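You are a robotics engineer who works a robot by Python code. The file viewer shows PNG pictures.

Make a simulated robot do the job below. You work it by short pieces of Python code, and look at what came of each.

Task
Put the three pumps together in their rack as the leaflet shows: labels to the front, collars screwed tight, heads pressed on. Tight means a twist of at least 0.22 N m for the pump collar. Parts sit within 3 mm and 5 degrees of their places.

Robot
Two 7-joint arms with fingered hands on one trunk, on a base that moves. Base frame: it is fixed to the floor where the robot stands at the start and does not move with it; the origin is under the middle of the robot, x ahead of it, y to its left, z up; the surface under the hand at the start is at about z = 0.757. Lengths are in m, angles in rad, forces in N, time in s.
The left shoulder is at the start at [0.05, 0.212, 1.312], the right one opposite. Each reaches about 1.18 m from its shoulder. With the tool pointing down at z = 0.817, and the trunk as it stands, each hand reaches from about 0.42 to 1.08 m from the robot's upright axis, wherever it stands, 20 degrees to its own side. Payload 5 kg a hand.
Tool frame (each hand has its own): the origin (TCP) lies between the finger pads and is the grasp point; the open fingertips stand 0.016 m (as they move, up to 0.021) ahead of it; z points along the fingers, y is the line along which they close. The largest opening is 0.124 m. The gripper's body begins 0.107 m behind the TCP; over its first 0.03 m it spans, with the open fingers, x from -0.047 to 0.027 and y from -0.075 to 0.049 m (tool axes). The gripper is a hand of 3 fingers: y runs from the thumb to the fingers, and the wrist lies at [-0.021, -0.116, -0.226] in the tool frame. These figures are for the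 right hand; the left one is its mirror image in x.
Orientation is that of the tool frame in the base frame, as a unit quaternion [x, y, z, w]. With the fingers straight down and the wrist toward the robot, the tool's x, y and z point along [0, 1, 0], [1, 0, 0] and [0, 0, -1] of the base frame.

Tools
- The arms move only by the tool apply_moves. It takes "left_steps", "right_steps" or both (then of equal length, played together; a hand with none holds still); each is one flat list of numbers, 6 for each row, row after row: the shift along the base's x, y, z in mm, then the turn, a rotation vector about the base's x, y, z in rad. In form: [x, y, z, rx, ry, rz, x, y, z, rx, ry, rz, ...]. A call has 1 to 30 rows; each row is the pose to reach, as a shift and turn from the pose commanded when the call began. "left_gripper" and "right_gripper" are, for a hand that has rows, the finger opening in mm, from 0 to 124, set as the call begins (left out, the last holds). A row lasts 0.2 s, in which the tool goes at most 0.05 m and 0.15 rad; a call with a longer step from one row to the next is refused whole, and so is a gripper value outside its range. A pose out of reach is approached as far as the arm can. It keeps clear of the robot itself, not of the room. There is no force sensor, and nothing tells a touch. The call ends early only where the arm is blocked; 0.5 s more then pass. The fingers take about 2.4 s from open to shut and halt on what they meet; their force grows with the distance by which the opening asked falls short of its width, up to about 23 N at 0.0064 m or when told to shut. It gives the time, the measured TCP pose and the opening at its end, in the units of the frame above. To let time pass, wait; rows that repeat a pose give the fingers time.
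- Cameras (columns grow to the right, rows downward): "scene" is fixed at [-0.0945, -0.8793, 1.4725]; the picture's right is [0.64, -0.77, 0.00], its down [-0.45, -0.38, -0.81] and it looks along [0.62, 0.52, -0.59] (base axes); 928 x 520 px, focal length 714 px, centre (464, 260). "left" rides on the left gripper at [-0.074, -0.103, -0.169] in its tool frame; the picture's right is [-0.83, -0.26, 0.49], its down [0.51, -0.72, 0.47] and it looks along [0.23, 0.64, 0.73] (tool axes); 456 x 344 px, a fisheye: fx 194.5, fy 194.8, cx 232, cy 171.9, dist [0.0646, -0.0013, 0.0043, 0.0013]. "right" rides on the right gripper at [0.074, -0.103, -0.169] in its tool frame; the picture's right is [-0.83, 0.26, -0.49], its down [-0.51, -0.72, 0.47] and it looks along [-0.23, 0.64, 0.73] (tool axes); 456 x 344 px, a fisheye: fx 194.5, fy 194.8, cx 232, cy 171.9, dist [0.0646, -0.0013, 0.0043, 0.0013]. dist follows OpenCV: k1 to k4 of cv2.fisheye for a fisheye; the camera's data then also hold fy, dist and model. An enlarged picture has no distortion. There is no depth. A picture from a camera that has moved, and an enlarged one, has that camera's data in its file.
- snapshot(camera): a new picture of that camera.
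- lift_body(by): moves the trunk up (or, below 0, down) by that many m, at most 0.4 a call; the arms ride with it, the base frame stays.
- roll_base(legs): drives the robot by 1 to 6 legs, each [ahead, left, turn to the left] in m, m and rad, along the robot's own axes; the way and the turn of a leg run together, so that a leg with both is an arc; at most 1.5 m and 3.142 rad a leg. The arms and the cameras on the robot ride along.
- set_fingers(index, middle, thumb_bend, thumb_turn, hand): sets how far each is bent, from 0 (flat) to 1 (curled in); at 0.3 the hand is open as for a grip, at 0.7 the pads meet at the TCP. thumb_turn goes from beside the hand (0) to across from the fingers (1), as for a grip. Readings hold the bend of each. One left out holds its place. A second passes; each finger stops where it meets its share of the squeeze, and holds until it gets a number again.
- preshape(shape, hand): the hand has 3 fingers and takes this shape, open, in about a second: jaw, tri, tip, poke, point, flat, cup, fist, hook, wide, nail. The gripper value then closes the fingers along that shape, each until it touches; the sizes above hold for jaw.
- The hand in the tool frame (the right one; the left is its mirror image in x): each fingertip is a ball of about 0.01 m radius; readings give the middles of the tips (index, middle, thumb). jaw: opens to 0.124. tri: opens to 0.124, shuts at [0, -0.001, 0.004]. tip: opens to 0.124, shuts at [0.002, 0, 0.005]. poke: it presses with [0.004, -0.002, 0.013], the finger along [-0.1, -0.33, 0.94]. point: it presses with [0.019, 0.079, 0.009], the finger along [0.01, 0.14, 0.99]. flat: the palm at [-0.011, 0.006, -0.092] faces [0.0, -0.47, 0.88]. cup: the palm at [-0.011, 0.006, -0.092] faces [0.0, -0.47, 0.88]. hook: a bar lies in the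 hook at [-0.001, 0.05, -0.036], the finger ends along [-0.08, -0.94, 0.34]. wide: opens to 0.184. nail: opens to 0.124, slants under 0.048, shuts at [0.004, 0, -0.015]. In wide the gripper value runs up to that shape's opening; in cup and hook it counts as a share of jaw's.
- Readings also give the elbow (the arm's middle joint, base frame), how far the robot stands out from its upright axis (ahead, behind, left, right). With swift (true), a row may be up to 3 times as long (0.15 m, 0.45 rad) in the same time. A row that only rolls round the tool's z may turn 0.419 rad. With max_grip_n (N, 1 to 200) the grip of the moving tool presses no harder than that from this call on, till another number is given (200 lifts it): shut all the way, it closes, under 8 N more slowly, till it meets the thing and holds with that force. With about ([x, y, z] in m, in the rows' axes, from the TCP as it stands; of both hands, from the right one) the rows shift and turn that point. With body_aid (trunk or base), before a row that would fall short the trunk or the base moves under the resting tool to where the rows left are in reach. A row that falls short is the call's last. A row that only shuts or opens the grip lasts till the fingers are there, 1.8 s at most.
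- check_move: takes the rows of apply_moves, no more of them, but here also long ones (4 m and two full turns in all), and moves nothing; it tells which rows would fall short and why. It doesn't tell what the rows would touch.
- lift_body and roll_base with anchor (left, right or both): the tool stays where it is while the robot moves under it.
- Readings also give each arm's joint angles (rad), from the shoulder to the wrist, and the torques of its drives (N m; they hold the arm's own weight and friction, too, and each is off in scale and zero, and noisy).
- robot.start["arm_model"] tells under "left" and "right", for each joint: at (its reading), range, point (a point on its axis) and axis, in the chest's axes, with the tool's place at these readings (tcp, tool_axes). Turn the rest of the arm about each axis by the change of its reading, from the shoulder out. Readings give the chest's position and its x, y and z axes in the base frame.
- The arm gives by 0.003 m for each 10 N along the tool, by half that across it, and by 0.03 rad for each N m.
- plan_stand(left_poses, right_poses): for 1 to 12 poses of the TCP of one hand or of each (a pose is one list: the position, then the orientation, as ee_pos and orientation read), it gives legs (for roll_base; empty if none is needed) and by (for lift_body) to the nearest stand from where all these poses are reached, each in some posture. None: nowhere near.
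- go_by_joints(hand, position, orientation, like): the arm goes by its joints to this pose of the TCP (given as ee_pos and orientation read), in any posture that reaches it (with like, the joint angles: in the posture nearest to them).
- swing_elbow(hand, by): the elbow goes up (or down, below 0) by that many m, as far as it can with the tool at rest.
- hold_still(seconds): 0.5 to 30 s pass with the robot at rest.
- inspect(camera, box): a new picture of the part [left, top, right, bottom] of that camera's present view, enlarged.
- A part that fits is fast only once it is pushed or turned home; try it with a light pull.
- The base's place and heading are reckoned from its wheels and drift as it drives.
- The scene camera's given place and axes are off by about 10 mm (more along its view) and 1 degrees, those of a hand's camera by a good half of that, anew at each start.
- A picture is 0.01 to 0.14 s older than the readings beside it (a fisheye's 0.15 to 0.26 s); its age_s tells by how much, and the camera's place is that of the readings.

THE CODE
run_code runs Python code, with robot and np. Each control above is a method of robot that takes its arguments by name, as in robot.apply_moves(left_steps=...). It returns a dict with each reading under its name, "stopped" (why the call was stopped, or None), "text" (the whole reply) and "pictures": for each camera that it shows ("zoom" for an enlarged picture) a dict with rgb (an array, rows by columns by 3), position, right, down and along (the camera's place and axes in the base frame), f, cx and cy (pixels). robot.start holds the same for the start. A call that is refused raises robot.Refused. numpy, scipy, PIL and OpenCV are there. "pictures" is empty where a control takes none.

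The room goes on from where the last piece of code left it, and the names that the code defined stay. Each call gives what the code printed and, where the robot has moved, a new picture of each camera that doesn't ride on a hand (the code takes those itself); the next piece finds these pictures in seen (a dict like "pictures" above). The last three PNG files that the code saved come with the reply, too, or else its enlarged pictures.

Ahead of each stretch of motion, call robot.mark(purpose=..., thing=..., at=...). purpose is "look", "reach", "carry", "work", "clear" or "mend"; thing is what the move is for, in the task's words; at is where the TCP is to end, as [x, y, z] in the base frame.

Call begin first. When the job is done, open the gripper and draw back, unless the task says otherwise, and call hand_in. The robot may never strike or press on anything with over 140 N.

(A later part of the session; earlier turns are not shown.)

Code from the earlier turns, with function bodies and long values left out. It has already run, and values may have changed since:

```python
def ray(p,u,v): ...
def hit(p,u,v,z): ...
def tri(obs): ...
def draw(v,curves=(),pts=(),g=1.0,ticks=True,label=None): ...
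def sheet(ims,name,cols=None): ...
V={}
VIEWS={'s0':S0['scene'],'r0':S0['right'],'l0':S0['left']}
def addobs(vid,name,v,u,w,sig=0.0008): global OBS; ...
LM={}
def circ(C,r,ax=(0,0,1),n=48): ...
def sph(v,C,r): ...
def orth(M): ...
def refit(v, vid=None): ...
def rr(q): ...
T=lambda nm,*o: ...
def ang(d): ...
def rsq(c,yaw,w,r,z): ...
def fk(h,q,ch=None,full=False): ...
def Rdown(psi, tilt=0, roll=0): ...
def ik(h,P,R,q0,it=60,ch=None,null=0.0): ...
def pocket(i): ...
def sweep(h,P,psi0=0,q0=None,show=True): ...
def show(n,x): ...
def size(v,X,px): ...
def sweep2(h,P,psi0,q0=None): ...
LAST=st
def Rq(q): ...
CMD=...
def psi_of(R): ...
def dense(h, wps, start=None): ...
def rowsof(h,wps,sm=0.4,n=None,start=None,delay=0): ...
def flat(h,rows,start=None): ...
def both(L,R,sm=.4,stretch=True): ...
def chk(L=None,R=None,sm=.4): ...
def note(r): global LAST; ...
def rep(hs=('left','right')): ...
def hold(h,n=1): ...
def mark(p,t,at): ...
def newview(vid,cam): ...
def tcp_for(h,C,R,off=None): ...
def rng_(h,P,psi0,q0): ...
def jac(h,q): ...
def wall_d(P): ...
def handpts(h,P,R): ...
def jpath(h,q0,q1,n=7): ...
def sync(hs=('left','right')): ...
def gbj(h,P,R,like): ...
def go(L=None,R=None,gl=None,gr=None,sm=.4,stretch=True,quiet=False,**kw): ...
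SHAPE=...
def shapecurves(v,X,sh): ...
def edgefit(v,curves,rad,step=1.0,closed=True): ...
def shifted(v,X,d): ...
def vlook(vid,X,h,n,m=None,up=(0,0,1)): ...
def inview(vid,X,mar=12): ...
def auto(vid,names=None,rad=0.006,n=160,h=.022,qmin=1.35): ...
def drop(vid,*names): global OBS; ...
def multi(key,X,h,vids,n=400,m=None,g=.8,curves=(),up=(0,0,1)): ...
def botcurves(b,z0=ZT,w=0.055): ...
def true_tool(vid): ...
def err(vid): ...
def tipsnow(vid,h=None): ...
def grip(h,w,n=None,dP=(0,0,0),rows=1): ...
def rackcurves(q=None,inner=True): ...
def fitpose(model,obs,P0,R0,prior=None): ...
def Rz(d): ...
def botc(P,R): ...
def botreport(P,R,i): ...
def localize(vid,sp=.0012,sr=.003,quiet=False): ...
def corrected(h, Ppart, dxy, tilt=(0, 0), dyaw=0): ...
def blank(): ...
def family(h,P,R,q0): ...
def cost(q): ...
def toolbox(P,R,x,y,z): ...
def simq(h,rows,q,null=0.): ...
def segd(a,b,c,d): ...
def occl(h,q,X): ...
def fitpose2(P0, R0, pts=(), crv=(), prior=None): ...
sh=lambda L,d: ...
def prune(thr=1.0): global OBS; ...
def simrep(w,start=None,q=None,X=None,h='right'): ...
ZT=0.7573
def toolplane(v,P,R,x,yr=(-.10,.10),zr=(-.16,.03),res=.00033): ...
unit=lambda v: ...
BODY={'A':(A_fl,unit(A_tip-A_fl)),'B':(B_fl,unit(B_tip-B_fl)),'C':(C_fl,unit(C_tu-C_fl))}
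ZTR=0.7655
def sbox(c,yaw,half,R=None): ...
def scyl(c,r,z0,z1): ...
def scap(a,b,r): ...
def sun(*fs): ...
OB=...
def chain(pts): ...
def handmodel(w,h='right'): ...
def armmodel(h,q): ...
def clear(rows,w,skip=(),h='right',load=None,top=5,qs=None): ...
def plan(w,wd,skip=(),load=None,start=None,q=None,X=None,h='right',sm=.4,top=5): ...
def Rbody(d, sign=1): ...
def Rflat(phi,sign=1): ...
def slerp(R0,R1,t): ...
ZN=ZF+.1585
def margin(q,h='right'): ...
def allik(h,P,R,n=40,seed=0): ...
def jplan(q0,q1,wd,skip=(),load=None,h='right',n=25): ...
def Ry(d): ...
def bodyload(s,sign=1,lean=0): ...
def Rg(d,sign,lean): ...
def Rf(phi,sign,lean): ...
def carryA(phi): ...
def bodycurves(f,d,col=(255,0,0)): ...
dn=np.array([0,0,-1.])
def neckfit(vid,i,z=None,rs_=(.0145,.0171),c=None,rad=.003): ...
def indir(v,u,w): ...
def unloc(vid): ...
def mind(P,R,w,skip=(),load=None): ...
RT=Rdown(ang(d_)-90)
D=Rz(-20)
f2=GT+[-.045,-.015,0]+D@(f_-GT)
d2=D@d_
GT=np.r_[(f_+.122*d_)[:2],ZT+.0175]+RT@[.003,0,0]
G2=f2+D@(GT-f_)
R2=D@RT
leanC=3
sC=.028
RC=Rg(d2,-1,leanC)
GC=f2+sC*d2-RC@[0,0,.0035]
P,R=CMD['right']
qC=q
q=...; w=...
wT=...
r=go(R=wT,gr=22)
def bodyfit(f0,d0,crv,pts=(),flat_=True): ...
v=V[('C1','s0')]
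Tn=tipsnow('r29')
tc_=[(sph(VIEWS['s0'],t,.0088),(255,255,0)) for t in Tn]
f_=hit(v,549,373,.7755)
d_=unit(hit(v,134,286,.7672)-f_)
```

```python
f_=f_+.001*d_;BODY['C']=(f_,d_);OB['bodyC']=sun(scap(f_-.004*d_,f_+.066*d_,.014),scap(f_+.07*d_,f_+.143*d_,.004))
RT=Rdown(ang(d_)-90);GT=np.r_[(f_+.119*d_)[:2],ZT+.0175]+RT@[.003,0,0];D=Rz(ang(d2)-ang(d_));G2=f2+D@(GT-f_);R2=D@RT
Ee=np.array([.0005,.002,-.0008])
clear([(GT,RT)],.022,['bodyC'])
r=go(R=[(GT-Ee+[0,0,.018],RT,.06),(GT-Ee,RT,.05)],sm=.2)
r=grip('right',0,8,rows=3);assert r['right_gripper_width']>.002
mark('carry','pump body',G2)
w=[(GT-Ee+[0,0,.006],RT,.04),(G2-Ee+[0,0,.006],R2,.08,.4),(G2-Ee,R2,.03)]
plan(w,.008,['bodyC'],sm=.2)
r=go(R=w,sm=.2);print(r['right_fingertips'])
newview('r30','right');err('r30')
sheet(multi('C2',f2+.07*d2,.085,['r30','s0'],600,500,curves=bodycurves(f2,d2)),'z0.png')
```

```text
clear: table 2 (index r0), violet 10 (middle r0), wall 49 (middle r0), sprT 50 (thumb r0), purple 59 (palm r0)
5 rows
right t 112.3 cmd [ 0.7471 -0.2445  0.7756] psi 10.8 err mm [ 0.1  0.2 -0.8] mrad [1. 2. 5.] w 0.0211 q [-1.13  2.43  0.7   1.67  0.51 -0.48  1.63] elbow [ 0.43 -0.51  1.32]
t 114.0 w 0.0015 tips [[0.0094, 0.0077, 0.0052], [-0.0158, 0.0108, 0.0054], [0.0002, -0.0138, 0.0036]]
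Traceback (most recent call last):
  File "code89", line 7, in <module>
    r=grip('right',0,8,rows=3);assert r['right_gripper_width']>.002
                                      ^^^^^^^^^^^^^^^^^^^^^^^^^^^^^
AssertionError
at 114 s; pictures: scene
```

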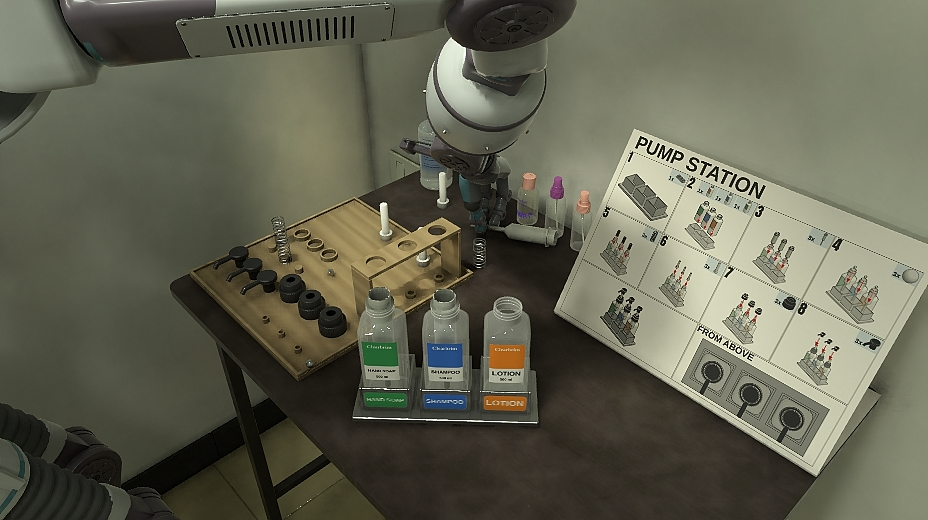

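```python
newview('r30','right');err('r30')
sheet(multi('C2',f_+.10*d_,.05,['r30'],600,500,curves=bodycurves(f_,d_),g=.7)+multi('C2',f_+.075*d_,.09,['s0'],600,500,curves=bodycurves(f_,d_),g=.7),'z0.png')
```

```text
r30 camera says true-cmd mm [-0.3 -1.3  0.3] mrad [1.3 0.6 5.4]
at 114 s; pictures: z0.png
```

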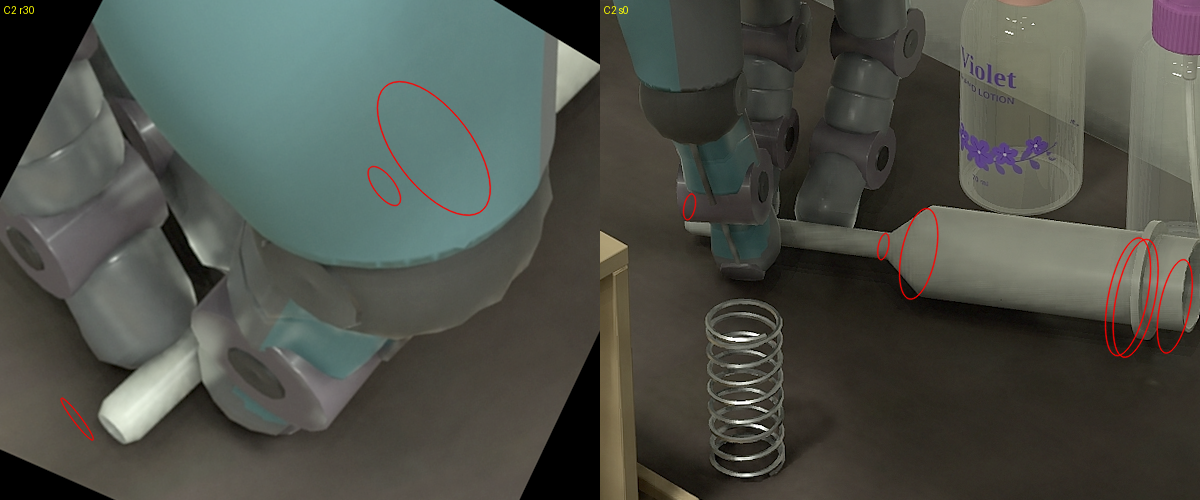

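```python
v=V[('C2','s0')];tip=show('tip',T('C2',('r30',118,428),('s0',90,227)))
f_=hit(v,548,279,.7755);d_=unit(tip-f_);print(f_,d_,np.linalg.norm(tip-f_),ang(d_))
P,R=CMD['right'];D=Rz(ang(d2)-ang(d_));G2=f2+D@(P-f_);G2[2]=P[2];R2=D@R
mark('carry','pump body',G2)
w=[(P+[-.003,0,.006],R,.04),(G2+[0,0,.006],R2,.08,.4),(G2,R2,.03)]
ld=np.array([np.r_[R.T@(f_+t*d_-P),r_] for t,r_ in[(-.005,.016),(.02,.014),(.045,.014),(.065,.014),(.143,.004)]])
plan(w,.008,['bodyC','table'],ld,sm=.2)
r=go(R=w,sm=.2);print(r['right_fingertips'])
newview('r31','right');err('r31')
sheet(multi('C3',f2+.07*d2,.085,['r31','s0'],600,500,curves=bodycurves(f2,d2)),'z0.png')
```

```text
tip [ 0.7388 -0.2236  0.7643] [1.0, 1.0]
[ 0.781  -0.3608  0.7755] [-0.2933  0.9529 -0.0775] 0.14404510277134558 107.11050940032521
9 rows; q [-1.13  2.44  0.7   1.79  0.54 -0.83  1.99] elbow [ 0.43 -0.51  1.32] margins [0.02 0.13 1.84 0.72 2.32 1.17 1.02] err 0.000 step 0.07 
  clear: purple 8 (load r0), violet 11 (middle r2), peach 16 (load r0), sprT 24 (load r7), stand 41 (flange r8)
9 rows
right t 116.3 cmd [ 0.7165 -0.2579  0.7756] psi -13.0 err mm [-1.  -0.6  0.6] mrad [-1.  2.  2.] w 0.0007 q [-1.17  2.4   0.76  1.79  0.54 -0.85  1.93] elbow [ 0.42 -0.52  1.31]
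[[0.0094, 0.0077, 0.0052], [-0.0158, 0.0108, 0.0054], [0.0002, -0.0138, 0.0036]]
r31 camera says true-cmd mm [-0.7 -0.6  0.5] mrad [-0.5  3.1  3.4]
at 116 s; pictures: scene, z0.png
```

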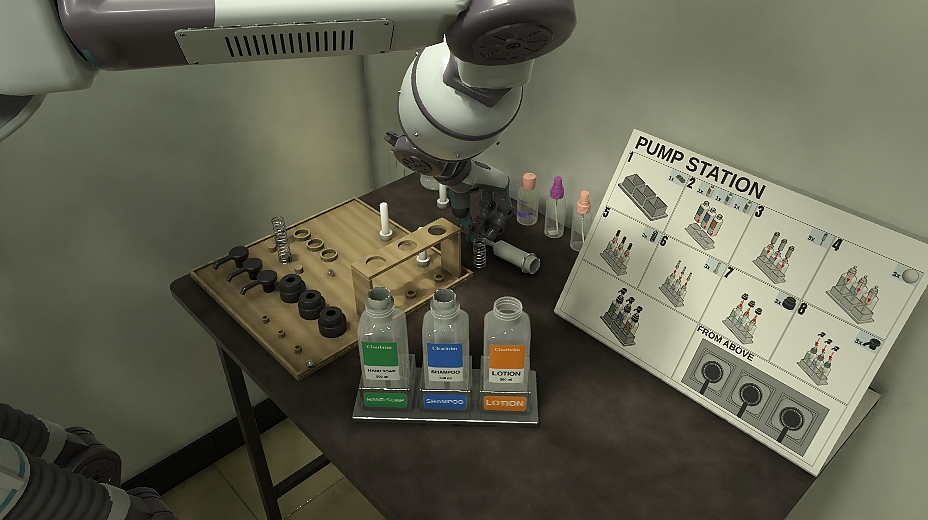

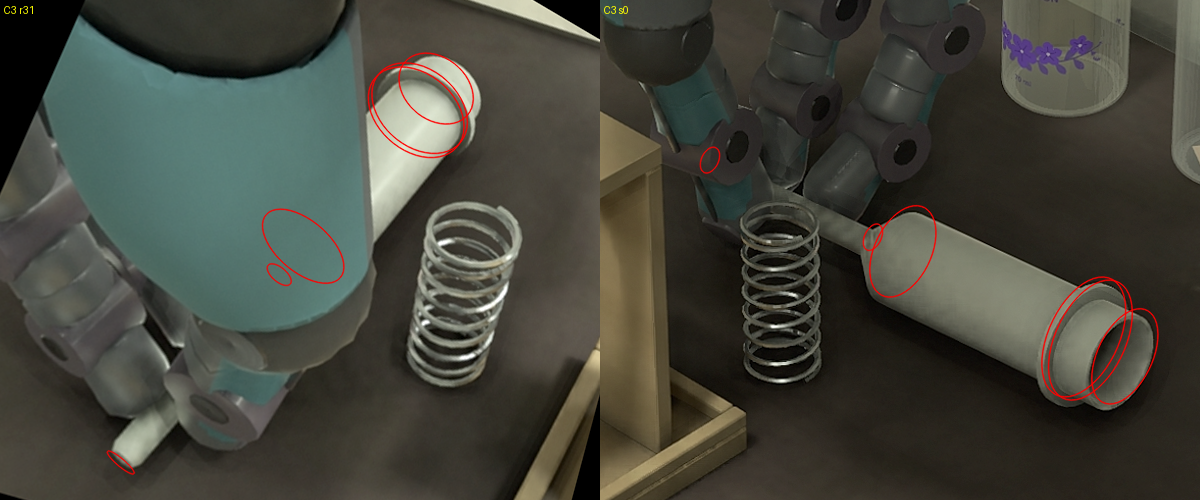

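```python
f2b=f2+[-.0017,0,-.0005];RC=Rg(d2,-1,leanC);GC=f2b+sC*d2-RC@[0,0,.0035]
P,R=CMD['right'];OB.pop('bodyC')
mark('reach','pump body',GC)
r=grip('right',22,12)
w=[(P+[0,0,.062],R,.15),(GC+[0,0,.062],RC,.2),(GC+[0,0,.03],RC,.1)]
plan(w,.04,['table'],sm=.3)
r=go(R=w,gr=38,sm=.3)
newview('r32','right');err('r32')
sheet(multi('C4',f2+.06*d2,.085,['r32','s0'],600,500,curves=bodycurves(f2b,d2)),'z0.png')
```

```text
t 117.7 w 0.0209 tips [[0.0091, 0.0198, 0.0046], [-0.0155, 0.0207, 0.0055], [0.0, -0.023, 0.0039]]
8 rows; q [-1.03  2.24  0.64  1.82  0.51 -0.66  1.77] elbow [ 0.36 -0.57  1.35] margins [0.02 0.15 1.84 0.64 2.25 1.16 1.05] err 0.000 step 0.08 
  clear: violet 20 (middle r0), sprT 20 (thumb r3), purple 28 (index r5), peach 32 (middle r6), rim 42 (thumb r0)
8 rows
right t 119.7 cmd [ 0.7021 -0.3503  0.8069] psi -6.7 err mm [-0.6 -0.6  0.5] mrad [-4. -0. -5.] w 0.0362 q [-1.    2.25  0.6   1.83  0.5  -0.66  1.8 ] elbow [ 0.37 -0.57  1.35]
r32 camera says true-cmd mm [-1.1  0.4  0.6] mrad [-5.3 -0.5 -2. ]
at 120 s; pictures: scene, z0.png
```

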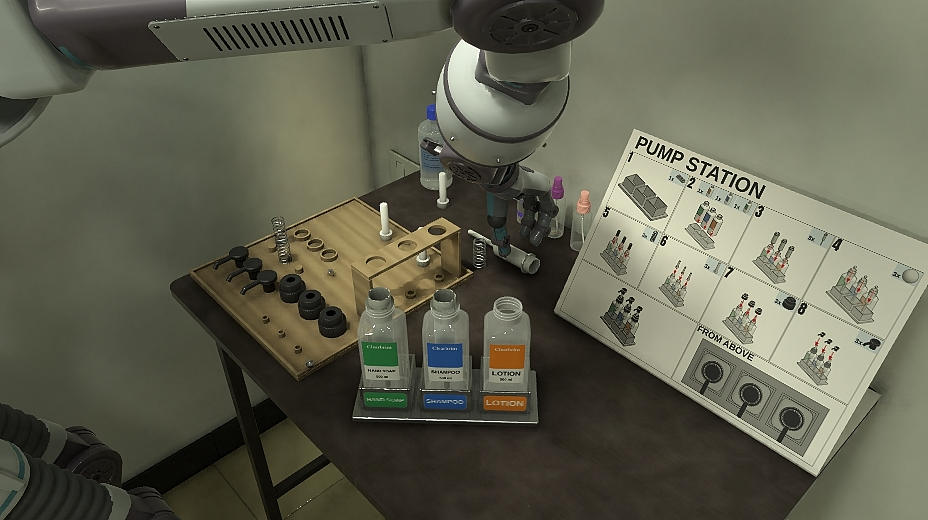

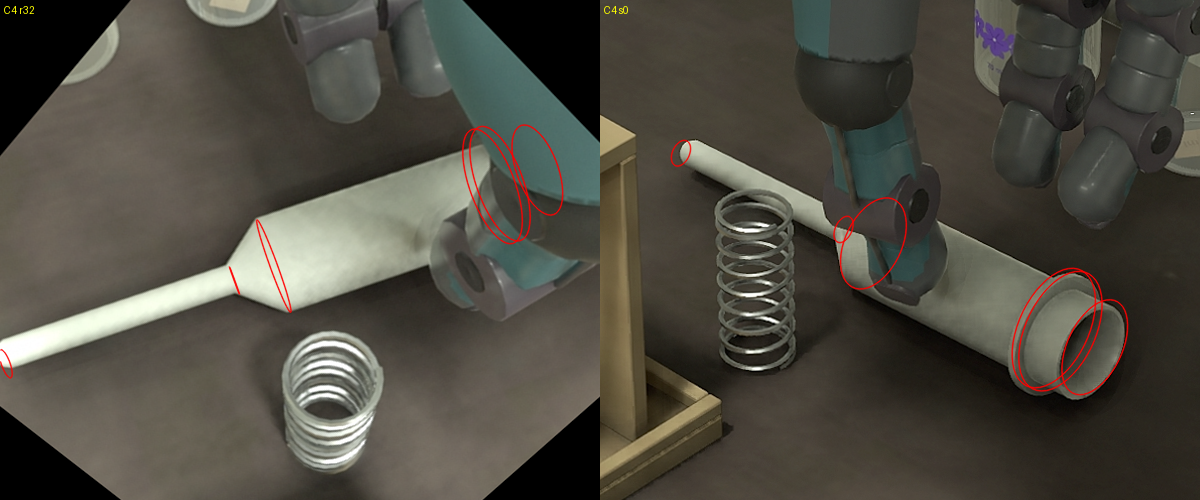

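```python
Gc=GC-np.array([-.0008,0,.0003])+[-.0005,0,0]
r=go(R=[(Gc,RC,.06)],sm=.2)
r=grip('right',0,12,rows=3);assert .018<r['right_gripper_width']<.034
ZN=0.9247
RF=Rf(52,-1,leanC);H=np.r_[pocket(2),ZN+.012+.146-sC]-RF@[0,0,.0035]
lift=[(GC+[0,0,.03],RC,.08),(GC+[-.015,0,.19],RC)]
ql=plan(lift,.028,['table'],bodyload(sC,-1,leanC))
qe,e,er=ik('right',H+[0,0,.02],RF,[-.3,2.1,-.4,1.6,.4,1.6,-1.0]);print(np.round(qe,2),e,np.round(fk('right',qe,full=True)[2][3],2))
jplan(ql,qe,.028,['table'],bodyload(sC,-1,leanC))
mid=[fk('right',ql+(qe-ql)*t) for t in np.linspace(0,1,13)[1:-1]]
w=lift+[(P_,orth(R_)) for P_,R_ in mid]+[(H+[0,0,.02],RF),(H,RF,.08)]
plan(w,.028,['table'],bodyload(sC,-1,leanC),X=[np.r_[pocket(2),ZN],H])
for P_,R_ in mid: print(np.round(P_,2),end=' ')
c=chk(R=w);blank()
```

```text
4 rows
right t 120.9 cmd [ 0.7024 -0.3503  0.7766] psi -6.7 err mm [0.7 1.8 1.3] mrad [-4. -0. -5.] w 0.0362 q [-1.04  2.3   0.57  1.79  0.43 -0.64  1.9 ] elbow [ 0.38 -0.56  1.34]
t 122.2 w 0.0214 tips [[0.0087, 0.0209, 0.0057], [-0.0169, 0.0226, 0.0048], [-0.0003, -0.021, 0.0041]]
8 rows; q [-0.55  2.26  0.38  2.02  0.8  -0.65  1.64] elbow [ 0.31 -0.58  1.48] margins [0.12 0.26 2.   0.5  2.06 1.36 1.11] err 0.000 step 0.11 
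  clear: sprT 20 (thumb r0), purple 31 (index r0), peach 35 (middle r0), stand 45 (thumb r0), rim 49 (thumb r0)
[-0.17  2.05 -0.58  1.63  0.4   1.73 -1.03] 5.2117791735539464e-05 [ 0.17 -0.65  1.47]
  joint path: off line 0.06, sinks 0.019, to scene camera 0.38, most joint 2.67
  clear: bottle2 1 (load r22), leaflet 52 (load r8), stand 57 (load r7), bottle1 58 (load r19), top1 60 (load r24)
32 rows; q [ 0.37  1.77 -0.78  1.61  0.12  1.63 -0.72] elbow [ 0.07 -0.69  1.38] margins [0.12 0.27 1.78 0.51 2.08 0.37 1.11] err 0.000 step 0.17 view -0.011 -0.033
  clear: bottle2 4 (load r26), sprT 20 (thumb r0), purple 31 (index r0), peach 35 (middle r0), stand 45 (thumb r0)
[ 0.68 -0.37  0.96] [ 0.68 -0.38  0.95] [ 0.67 -0.4   0.95] [ 0.66 -0.41  0.95] [ 0.65 -0.43  0.95] [ 0.63 -0.44  0.96] [ 0.61 -0.46  0.96] [ 0.58 -0.47  0.98] [ 0.55 -0.48  0.99] [ 0.52 -0.49  1.02] [ 0.48 -0.5   1.04] 32 rows: every row is in reach
right fingertips at the last pose, as now bent (base frame): [[0.426, -0.505, 1.046], [0.426, -0.503, 1.071], [0.458, -0.531, 1.055]]
at 122 s; pictures: scene, z0.png
```

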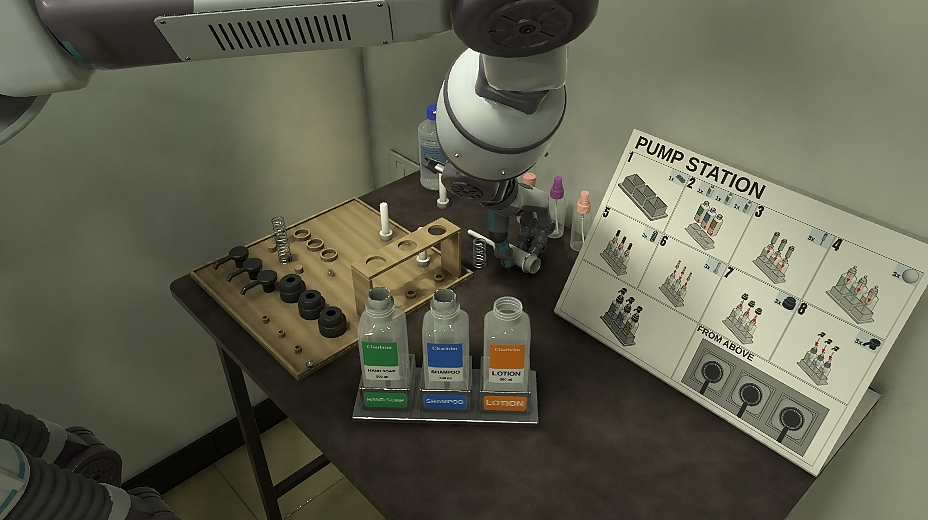

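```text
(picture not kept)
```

```python
lift=[(GC+[0,0,.03],RC,.1),(GC+[-.02,0,.21],RC,.24)]
ql=simq('right',rowsof('right',lift),LAST['right_joint angles'])[-1][0]
qe,e,er=ik('right',H+[0.01,0,.055],RF,[-.3,2.15,-.4,1.6,.4,1.6,-1.0])
mid=[fk('right',ql+(qe-ql)*t) for t in np.linspace(0,1,9)[1:-1]]
w=lift+[(P_,orth(R_),.24,.73) for P_,R_ in mid]+[(H+[0.005,0,.04],RF,.24,.73),(H,RF,.12)]
plan(w,.028,['table'],bodyload(sC,-1,leanC),X=[np.r_[pocket(2),ZN],H])
c=chk(R=w);assert 'every row' in c['text']
mark('carry','pump body',np.r_[H[:2],.953])
r=go(R=w);print(r['right_fingertips'])
newview('r33','right');err('r33')
ideal=np.r_[pocket(2),ZN+.012+.146]
a=multi('C5',ideal-[0,0,.08],.06,['s0'],480,860,curves=bodycurves(ideal,dn)[-1:])
b=multi('C5',ideal-[0,0,.09],.06,['r33'],480,860,curves=bodycurves(ideal,dn)[-1:])
sheet(a+b,'z0.png')
```

```text
30 rows; q [ 0.43  1.76 -0.82  1.61  0.11  1.63 -0.71] elbow [ 0.07 -0.69  1.38] margins [0.12 0.27 1.74 0.48 2.04 0.37 1.11] err 0.000 step 0.17 view -0.015 -0.034
  clear: bottle2 10 (load r29), sprT 20 (thumb r0), purple 31 (index r0), peach 35 (middle r0), stand 45 (thumb r0)
30 rows: every row is in reach
right fingertips at the last pose, as now bent (base frame): [[0.426, -0.505, 1.046], [0.426, -0.503, 1.071], [0.458, -0.531, 1.055]]
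30 rows
right t 128.7 cmd [ 0.4394 -0.5214  1.0549] psi 142.0 err mm [ 1.5  2.4 -1.5] mrad [-3. -0.  1.] w 0.0214 q [ 0.43  1.76 -0.82  1.61  0.11  1.63 -0.7 ] elbow [ 0.07 -0.69  1.37]
[[0.0087, 0.0209, 0.0057], [-0.0162, 0.0211, 0.0052], [0.0005, -0.0215, 0.0035]]
r33 camera says true-cmd mm [ 0.9  1.3 -0.6] mrad [-0.2 -1.1 -0.6]
at 129 s; pictures: scene, z0.png
```

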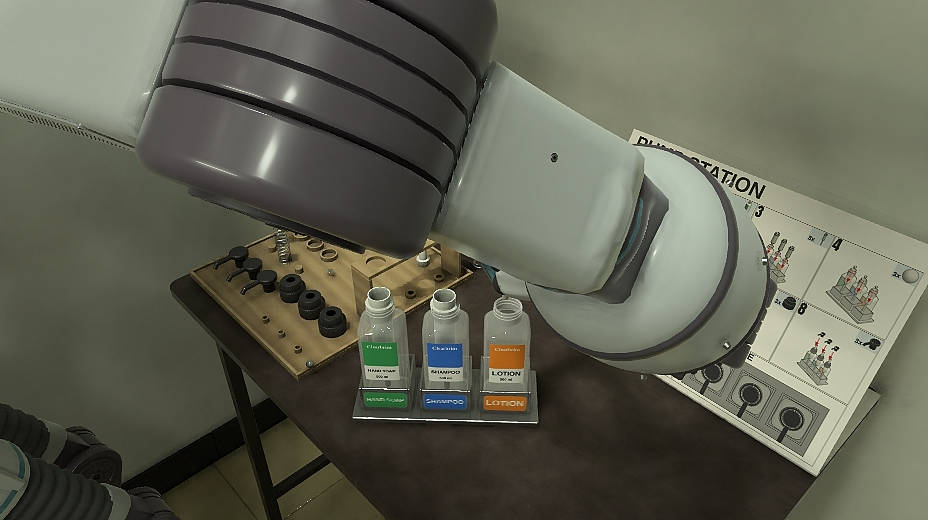

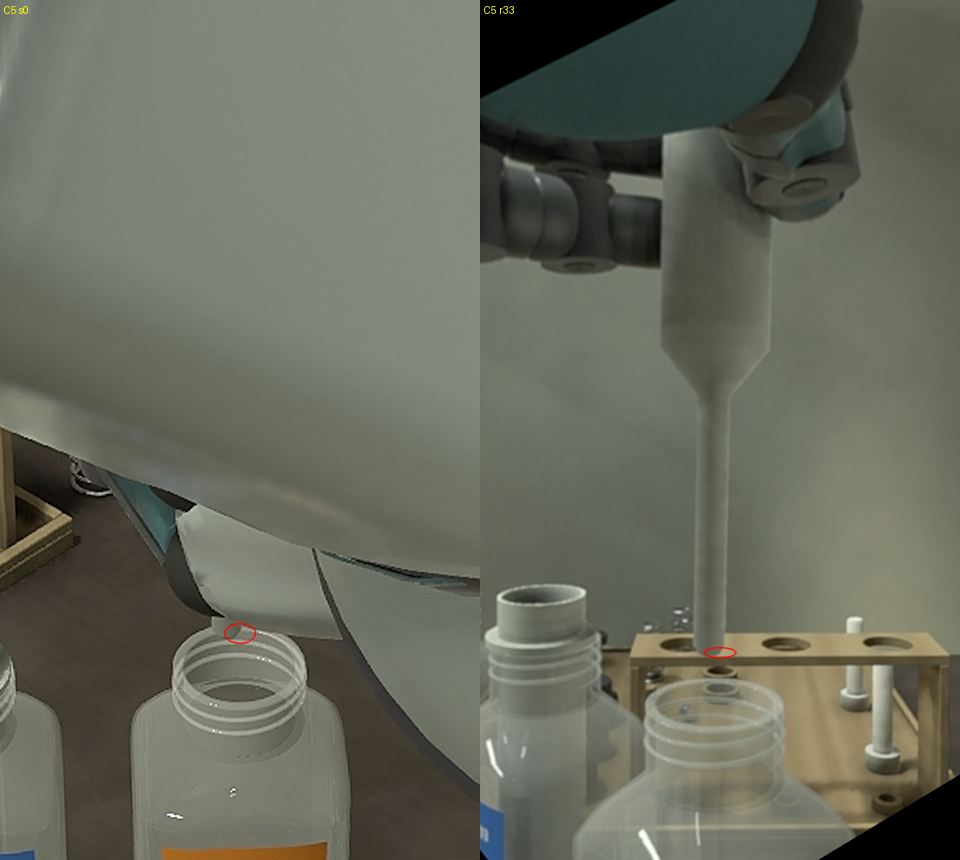

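```python
n1=neckfit('s0',2);LM['neck2']=np.r_[(n1[0][:2]+pocket(2))/2,ZN];print(n1[0],pocket(2))
ims=auto('r33',['holeF','holeM','holeN'],rad=.004)
v=V[('C5','r33')];addobs('r33','neck2',v,234.5,700);localize('r33');err('r33')
v=V[('C5','r33')]=refit(v,'r33')
tip=show('tip',T('C5',('s0',226,631),('r33',229,650)))
P,R=true_tool('r33');g=P+R@[0,0,.0035]
def onray(v,u,w,X): d=ray(v,u+.5,w+.5);return v['position']+d*((X-v['position'])@d)
g2=onray(v,237,160,g);cb=onray(v,235.5,347,g+unit(tip-g)*.041);print(g,g2,cb,'barrel dia by size',size(v,cb,109))
ax=unit(g2-tip);print(ax);fl=tip+.146*ax;print(fl)
sheet(ims+[n1[2]],'z0.png')
```

```text
[ 0.4421 -0.5176  0.9247] [ 0.4416 -0.5186]
r33 VEX [-0.9  0.8 -0.7 -3.1  4.1 -2. ] {'holeF': 0.1, 'holeM': 0.1, 'holeN': 0.1, 'neck2': 0.3}
r33 camera says true-cmd mm [ 2.2  0.5 -0.2] mrad [ 5.  -2.6 -1.7]
tip [ 0.4408 -0.515   0.9364] [0.2, 0.2]
[ 0.4438 -0.5182  1.0545] [ 0.4422 -0.5198  1.0599] [ 0.4422 -0.517   1.0139] barrel dia by size 0.027666810498719087
[ 0.0112 -0.039   0.9992]
[ 0.4424 -0.5207  1.0823]
at 129 s; pictures: z0.png
```

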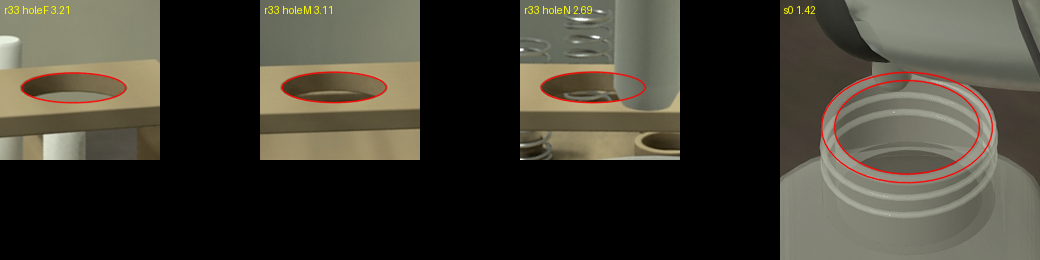

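```python
P1,R1=corrected('right',[.4420,-.5172,1.014],(0,-.0009),(.012,-.028))
w=[(P1-[0,0,.008],R1,.05,.2),(P1-[0,0,.06],R1,.1),(np.r_[P1[:2],.953],R1,.04)]
plan(w,.042,['table'],sm=.2)
r=go(R=w,sm=.2)
newview('r34','right');err('r34')
ideal=np.r_[LM['neck2'][:2],.953+.028]
sheet(multi('C6',ideal-[0,0,.06],.06,['r34'],480,600,curves=bodycurves(ideal,dn)),'z0.png')
```

```text
10 rows; q [ 0.4   1.58 -0.81  1.49 -0.03  1.6  -0.74] elbow [ 0.07 -0.69  1.29] margins [1.56 0.81 1.74 0.9  2.77 0.39 2.26] err 0.000 step 0.03 
  clear: bottle2 12 (index r9), top1 18 (index r9), bottle1 23 (index r9), bottle0 88 (index r9), top0 92 (index r9)
10 rows
right t 130.9 cmd [ 0.4389 -0.5211  0.953 ] psi 142.0 err mm [ 0.9 -1.  -0.3] mrad [ 2. -2.  0.] w 0.0214 q [ 0.4   1.58 -0.81  1.48 -0.04  1.61 -0.74] elbow [ 0.08 -0.69  1.29]
r34 camera says true-cmd mm [ 0.5 -0.7 -0.7] mrad [-0.  -2.2  0.2]
at 131 s; pictures: scene, z0.png
```

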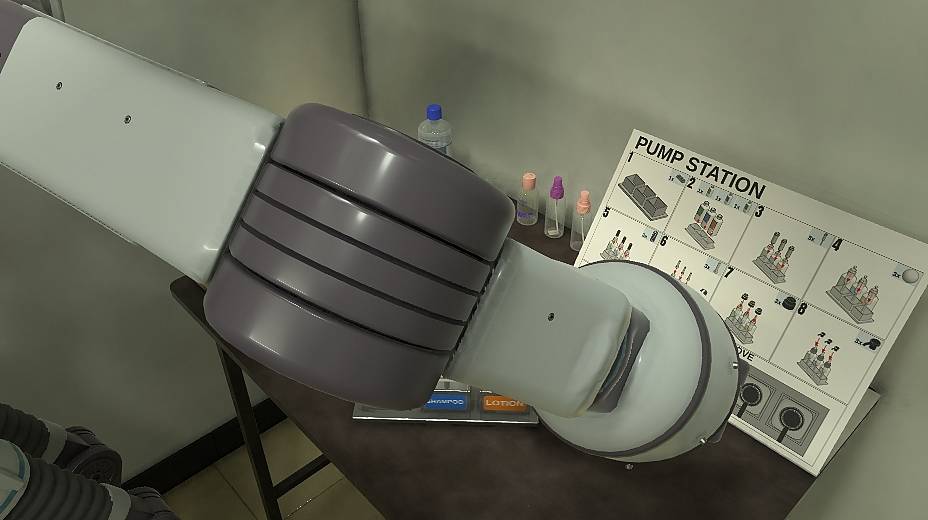

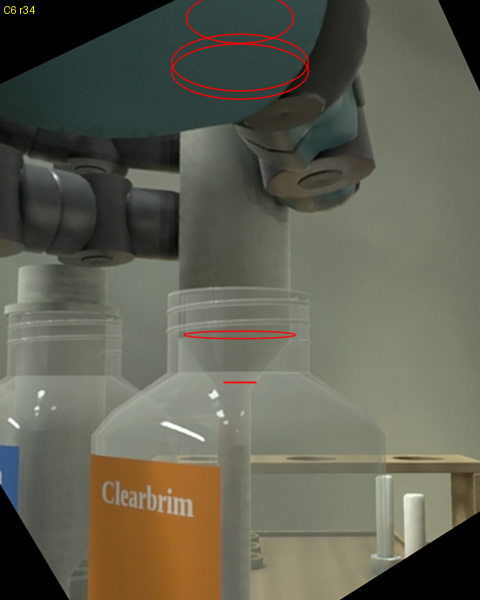

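```python
P,R=CMD['right']
mark('clear','pump body',P+[0,0,.06])
r=grip('right',42,rows=2)
OB['top2']=scyl(pocket(2),.0176,ZN,ZN+.015)
newview('r35','right')
sheet(multi('C7',np.r_[pocket(2),.90],.06,['r35'],400,500,curves=bodycurves(np.r_[pocket(2),ZN+.0012],dn)),'z0.png')
Rb_=Rdown(105);bA=LM['ballA']
w=[(P+[0,0,.06],R,.15),([.45,-.40,1.04],slerp(R,Rb_,.55)),([.47,-.25,1.0],Rb_)]
q=plan(w,.042,X=[np.array([.47,-.25,1.0])])
plan([(bA+[0,0,.03],Rb_)],.03,start=[w[-1][0],Rb_],q=q,X=[bA])
c=chk(R=w+[(bA+[0,0,.01],Rb_)])
```

```text
t 132.5 w 0.0397 tips [[0.009, 0.0315, 0.0052], [-0.0159, 0.031, 0.0048], [-0.0004, -0.0325, 0.0034]]
16 rows; q [-0.31  2.55  0.02  2.16  0.12  0.61  0.91] elbow [ 0.32 -0.48  1.6 ] margins [0.84 0.02 1.75 0.33 2.63 0.4  2.09] err 0.000 step 0.20 view 0.062
  clear: top2 7 (index r0), bottle2 18 (index r0), top1 20 (index r0), bottle1 27 (index r0), top0 91 (index r5)
8 rows; q [-0.92  2.55  0.43  2.01 -0.21  0.27  1.19] elbow [ 0.45 -0.47  1.4 ] margins [0.23 0.02 2.14 0.36 2.66 1.41 1.82] err 0.000 step 0.11 view 0.077
  clear: ring3 16 (middle r7), ballA 20 (thumb r7), tray 21 (index r7), spr2 27 (index r7), table 29 (index r7)
22 rows: every row is in reach
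right fingertips at the last pose, as now bent (base frame): [[0.459, -0.107, 0.776], [0.483, -0.101, 0.776], [0.484, -0.166, 0.777]]
at 133 s; pictures: scene, z0.png
```

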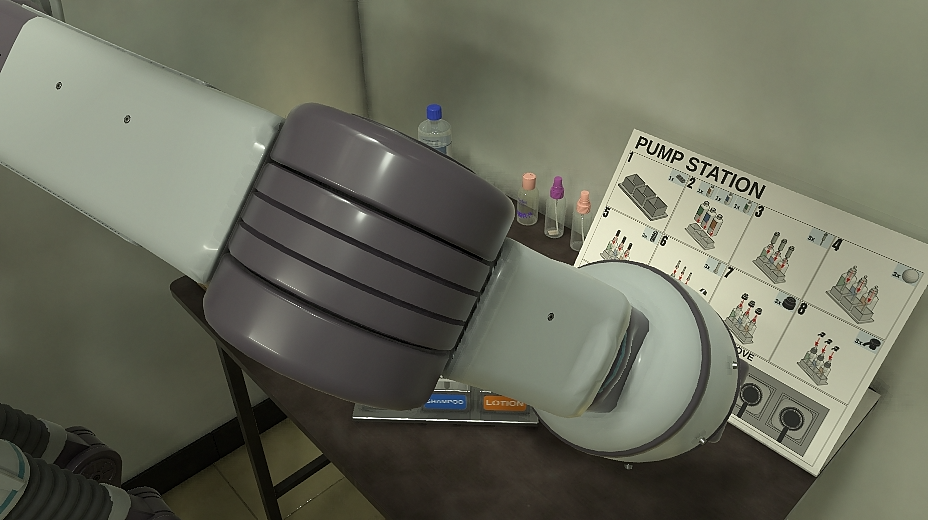

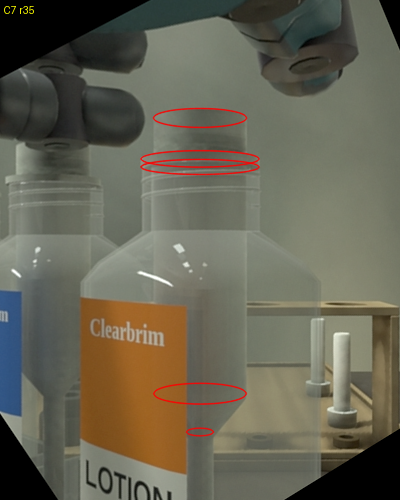

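```python
r=go(R=[(P+[0,0,.065],R,.16)],sm=.25,quiet=True)
mark('reach','ball',bA)
r=robot.preshape(shape='nail',hand='right');note(r);print(r['right_fingertips'],r['right_gripper_width'])
w=[([.45,-.40,1.04],slerp(R,Rb_,.6)),([.475,-.2,.97],Rb_),(bA+[0,-.004,.09],Rb_),(bA+[0,0,.04],Rb_,.12)]
plan(w,.06)
r=go(R=w,gr=24);print(r['right_fingertips'],r['right_bend'])
newview('r36','right');ims=auto('r36');localize('r36');e,_=err('r36');Tn=tipsnow('r36')
P,R=true_tool('r36')
v=vlook('s0',P+R@[0,0,-.02],.075,700,700);v2=vlook('r36',P+R@[0,0,0.01],.055,700,700)
sheet([draw(x,[(sph(x,t,.009),(255,255,0)) for t in Tn],g=.7) for x in(v,v2)],'z0.png')
```

```text
[[-0.0001, 0.0679, 0.0032], [-0.0129, -0.0047, -0.053], [-0.0003, -0.0706, 0.003]] 0.1139
19 rows; q [-0.9   2.55  0.42  2.02 -0.2   0.27  1.19] elbow [ 0.44 -0.47  1.41] margins [0.25 0.02 1.75 0.32 2.58 0.43 1.81] err 0.000 step 0.28 
  clear: spr2 20 (index r18), ring3 26 (middle r18), tray 31 (index r18), collar1 35 (index r18), ballA 38 (thumb r18)
19 rows
right t 139.2 cmd [ 0.476  -0.1349  0.8113] psi 105.0 err mm [-0.9 -0.4  1.5] mrad [-2.  2. -1.] w 0.0257 q [-0.91  2.54  0.43  2.02 -0.25  0.28  1.24] elbow [ 0.44 -0.47  1.41]
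[[0.0047, 0.0226, -0.0151], [-0.0131, -0.0037, -0.0558], [0.003, -0.0225, -0.0168]] [0.72, 0.93, 0.5, 1.0]
r36 VEX [0.5 1.  1.8 0.4 2.8 0.7] {'ring1': 5.8, 'ring3': 0.4, 'ballA': 0.3, 'ballB': 0.1, 'peg2': 0.2, 'pegB3': 0.0, 'collar3': 0.1, 'collar2': 0.0, 'collar1': 0.0}
r36 camera says true-cmd mm [0.4 1.1 0.5] mrad [-0.7 -0.2 -1.9]
at 139 s; pictures: scene, z0.png
```

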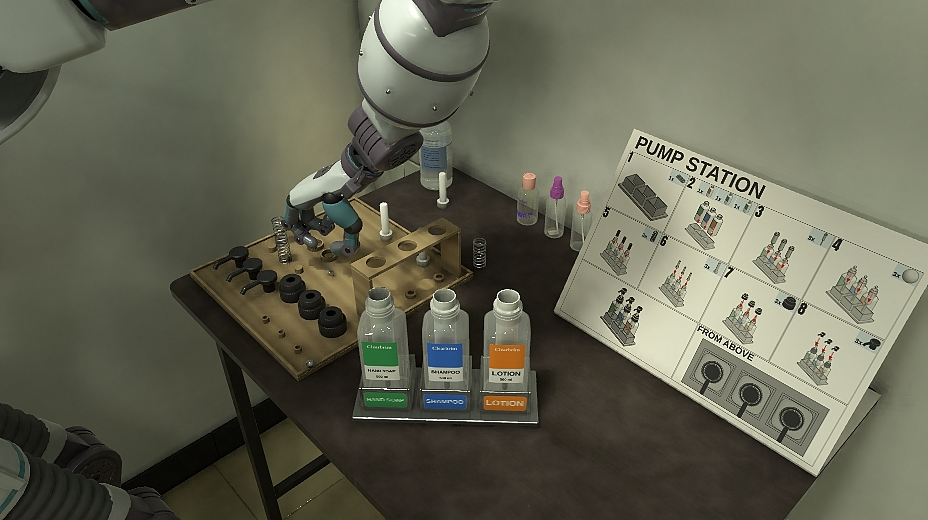

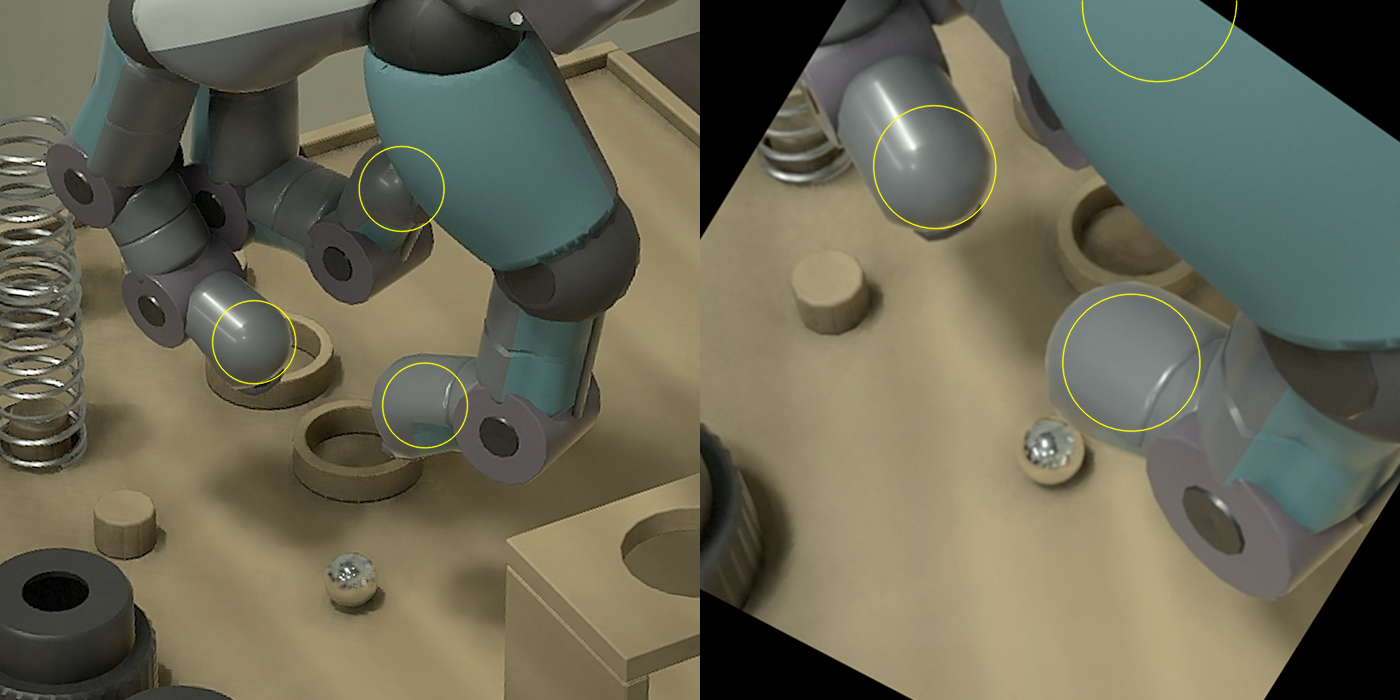

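```python
X,res_=tri([(v,499,436),(v2,512,520)]);print('thumb joint cap',R.T@(X-P),res_)
ims=[]
for t in(Tn[0],Tn[2]):
    for vid in('s0','r36'):
        x=vlook(vid,t-[0,0,.003],.02,400);ims.append(draw(x,[(sph(x,t,.009),(255,255,0))]+[(circ(t-[0,0,.011],.007),(255,0,0))],g=.6,label=vid))
sheet(ims,'z0.png')
```

```text
thumb joint cap [ 0.0127 -0.0492 -0.0259] [np.float64(0.1), np.float64(0.1)]
at 139 s; pictures: z0.png
```

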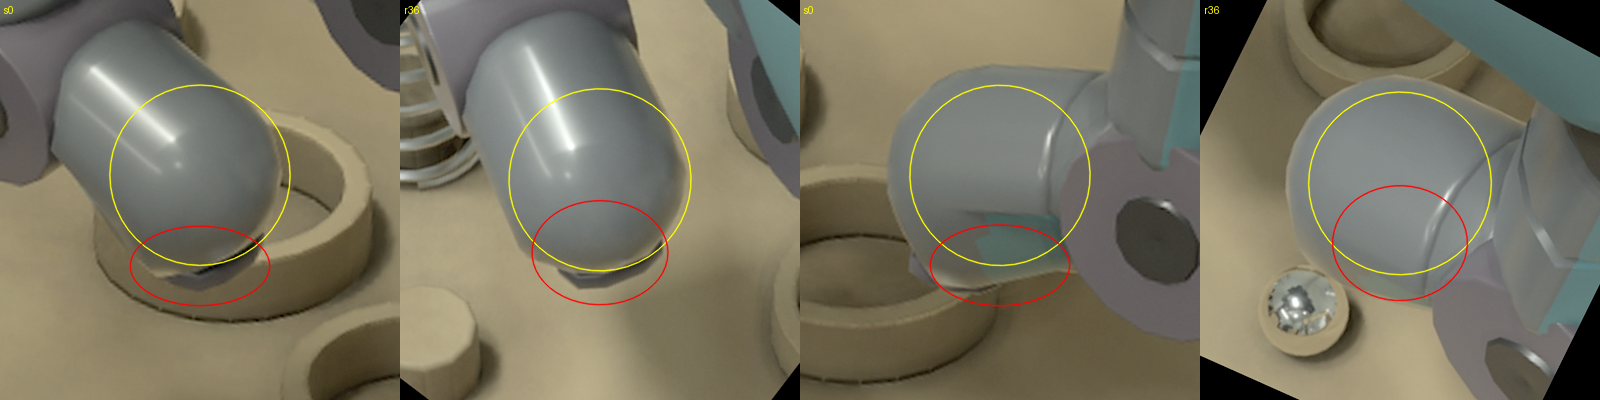

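```python
NAIL=np.array([.004,0,-.0055])
Gb=np.r_[bA[:2],ZTR]-Rb_@NAIL-np.array([0,.0007,.0008])
r=go(R=[(Gb+[0,0,.02],Rb_,.08),(Gb,Rb_,.04)],sm=.2);print(r['right_fingertips'])
def pinchview(vid,X,h=.04,n=560,extra=()):
    Tn=tipsnow(vid);ims=[]
    for k in('s0',vid):
        x=vlook(k,X,h,n,int(n*.8));V[('pv',k)]=x;ims.append(draw(x,[(sph(x,t,.009),(255,255,0)) for t in Tn[[0,2]]]+list(extra),g=.7,label=k))
    return ims
newview('r37','right');ims=auto('r37');localize('r37');e,_=err('r37');P,R=true_tool('r37');print('ball in tool',R.T@(bA-P))
sheet(pinchview('r37',bA+[0,0,.005]),'z0.png')
```

```text
6 rows
right t 140.7 cmd [ 0.4798 -0.1346  0.7592] psi 105.0 err mm [-0.3 -0.1  0.6] mrad [-1.  4. -1.] w 0.0256 q [-1.03  2.54  0.47  1.94 -0.26  0.26  1.19] elbow [ 0.45 -0.47  1.36]
[[0.0047, 0.0226, -0.0151], [-0.0131, -0.0037, -0.0558], [0.003, -0.0225, -0.0168]]
r37 VEX [ 0.8 -0.8 -0.4 -2.3  0.6  0.1] {'ring2': 7.5, 'ring3': 7.4, 'ballA': 0.2, 'ballB': 0.2, 'peg2': 0.1, 'pegB3': 0.0, 'collar3': 0.0, 'collar2': 0.1, 'collar1': 0.1}
r37 camera says true-cmd mm [-0.8 -0.2  1.9] mrad [-2.4  1.  -1.4]
ball in tool [ 0.003   0.0006 -0.0102]
at 141 s; pictures: scene, z0.png
```

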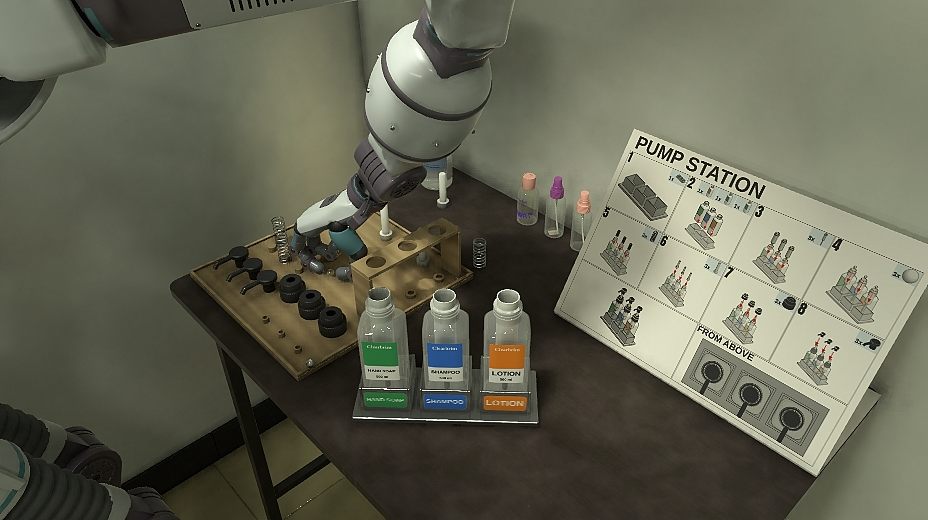

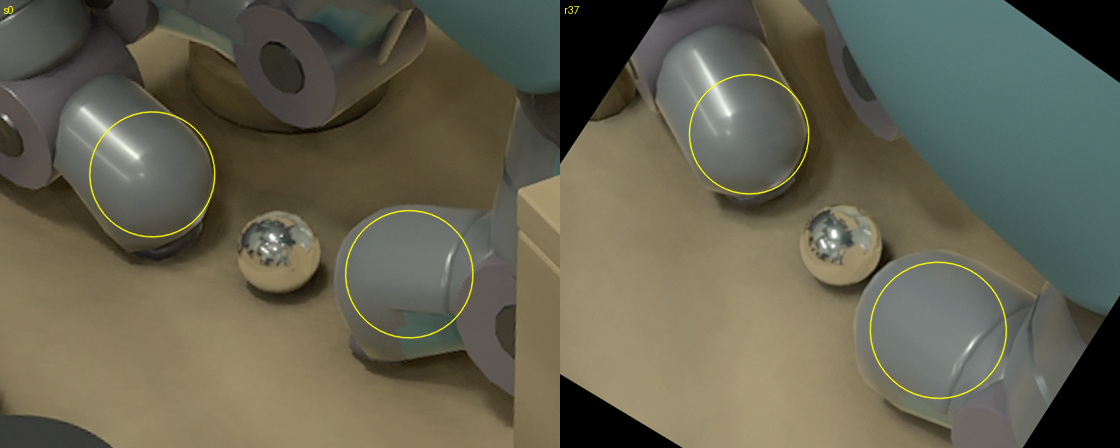

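```python
r=grip('right',0,5,dP=Rb_@[-.0006,0,.0005]);
r=grip('right',0,5) if False else r
P,R=CMD['right']
mark('carry','ball',np.r_[pocket(0),.936])
newview('r38','right');i1=pinchview('r38',bA+[0,0,.005],n=450)
r=go(R={'rows':[(P+[0,0,.008*k],R) for k in(1,2,3)]});print(r['right_fingertips'])
newview('r39','right');ims=auto('r39',[k for k in SHAPE if k!='ballA']);localize('r39');e,_=err('r39')
sheet(i1+pinchview('r39',bA+[0,0,.025],n=450),'z0.png',2)
```

```text
t 142.4 w 0.0063 tips [[0.006, 0.0122, -0.0146], [-0.0128, -0.004, -0.0614], [0.0034, -0.015, -0.0167]]
3 rows
right t 143.4 cmd [ 0.4804 -0.1344  0.7827] psi 105.0 err mm [-1.9 -0.4  0.7] mrad [-2.  2. -1.] w 0.0057 q [-0.98  2.54  0.45  1.97 -0.24  0.27  1.21] elbow [ 0.45 -0.47  1.38]
[[0.0066, 0.0106, -0.015], [-0.0133, -0.0033, -0.0688], [0.0034, -0.015, -0.0167]]
r39 VEX [ 0.3  0.2  3.3 -4.1 -1.3  1.9] {'ring1': 4.2, 'ring2': 7.5, 'ring3': 8.7, 'ballB': 0.5, 'peg2': 0.6, 'pegB3': 0.1, 'collar3': 0.0, 'collar2': 0.3, 'collar1': 0.4}
r39 camera says true-cmd mm [-0.  -0.8 -2.9] mrad [-6.8 -1.1 -3. ]
at 143 s; pictures: scene, z0.png
```

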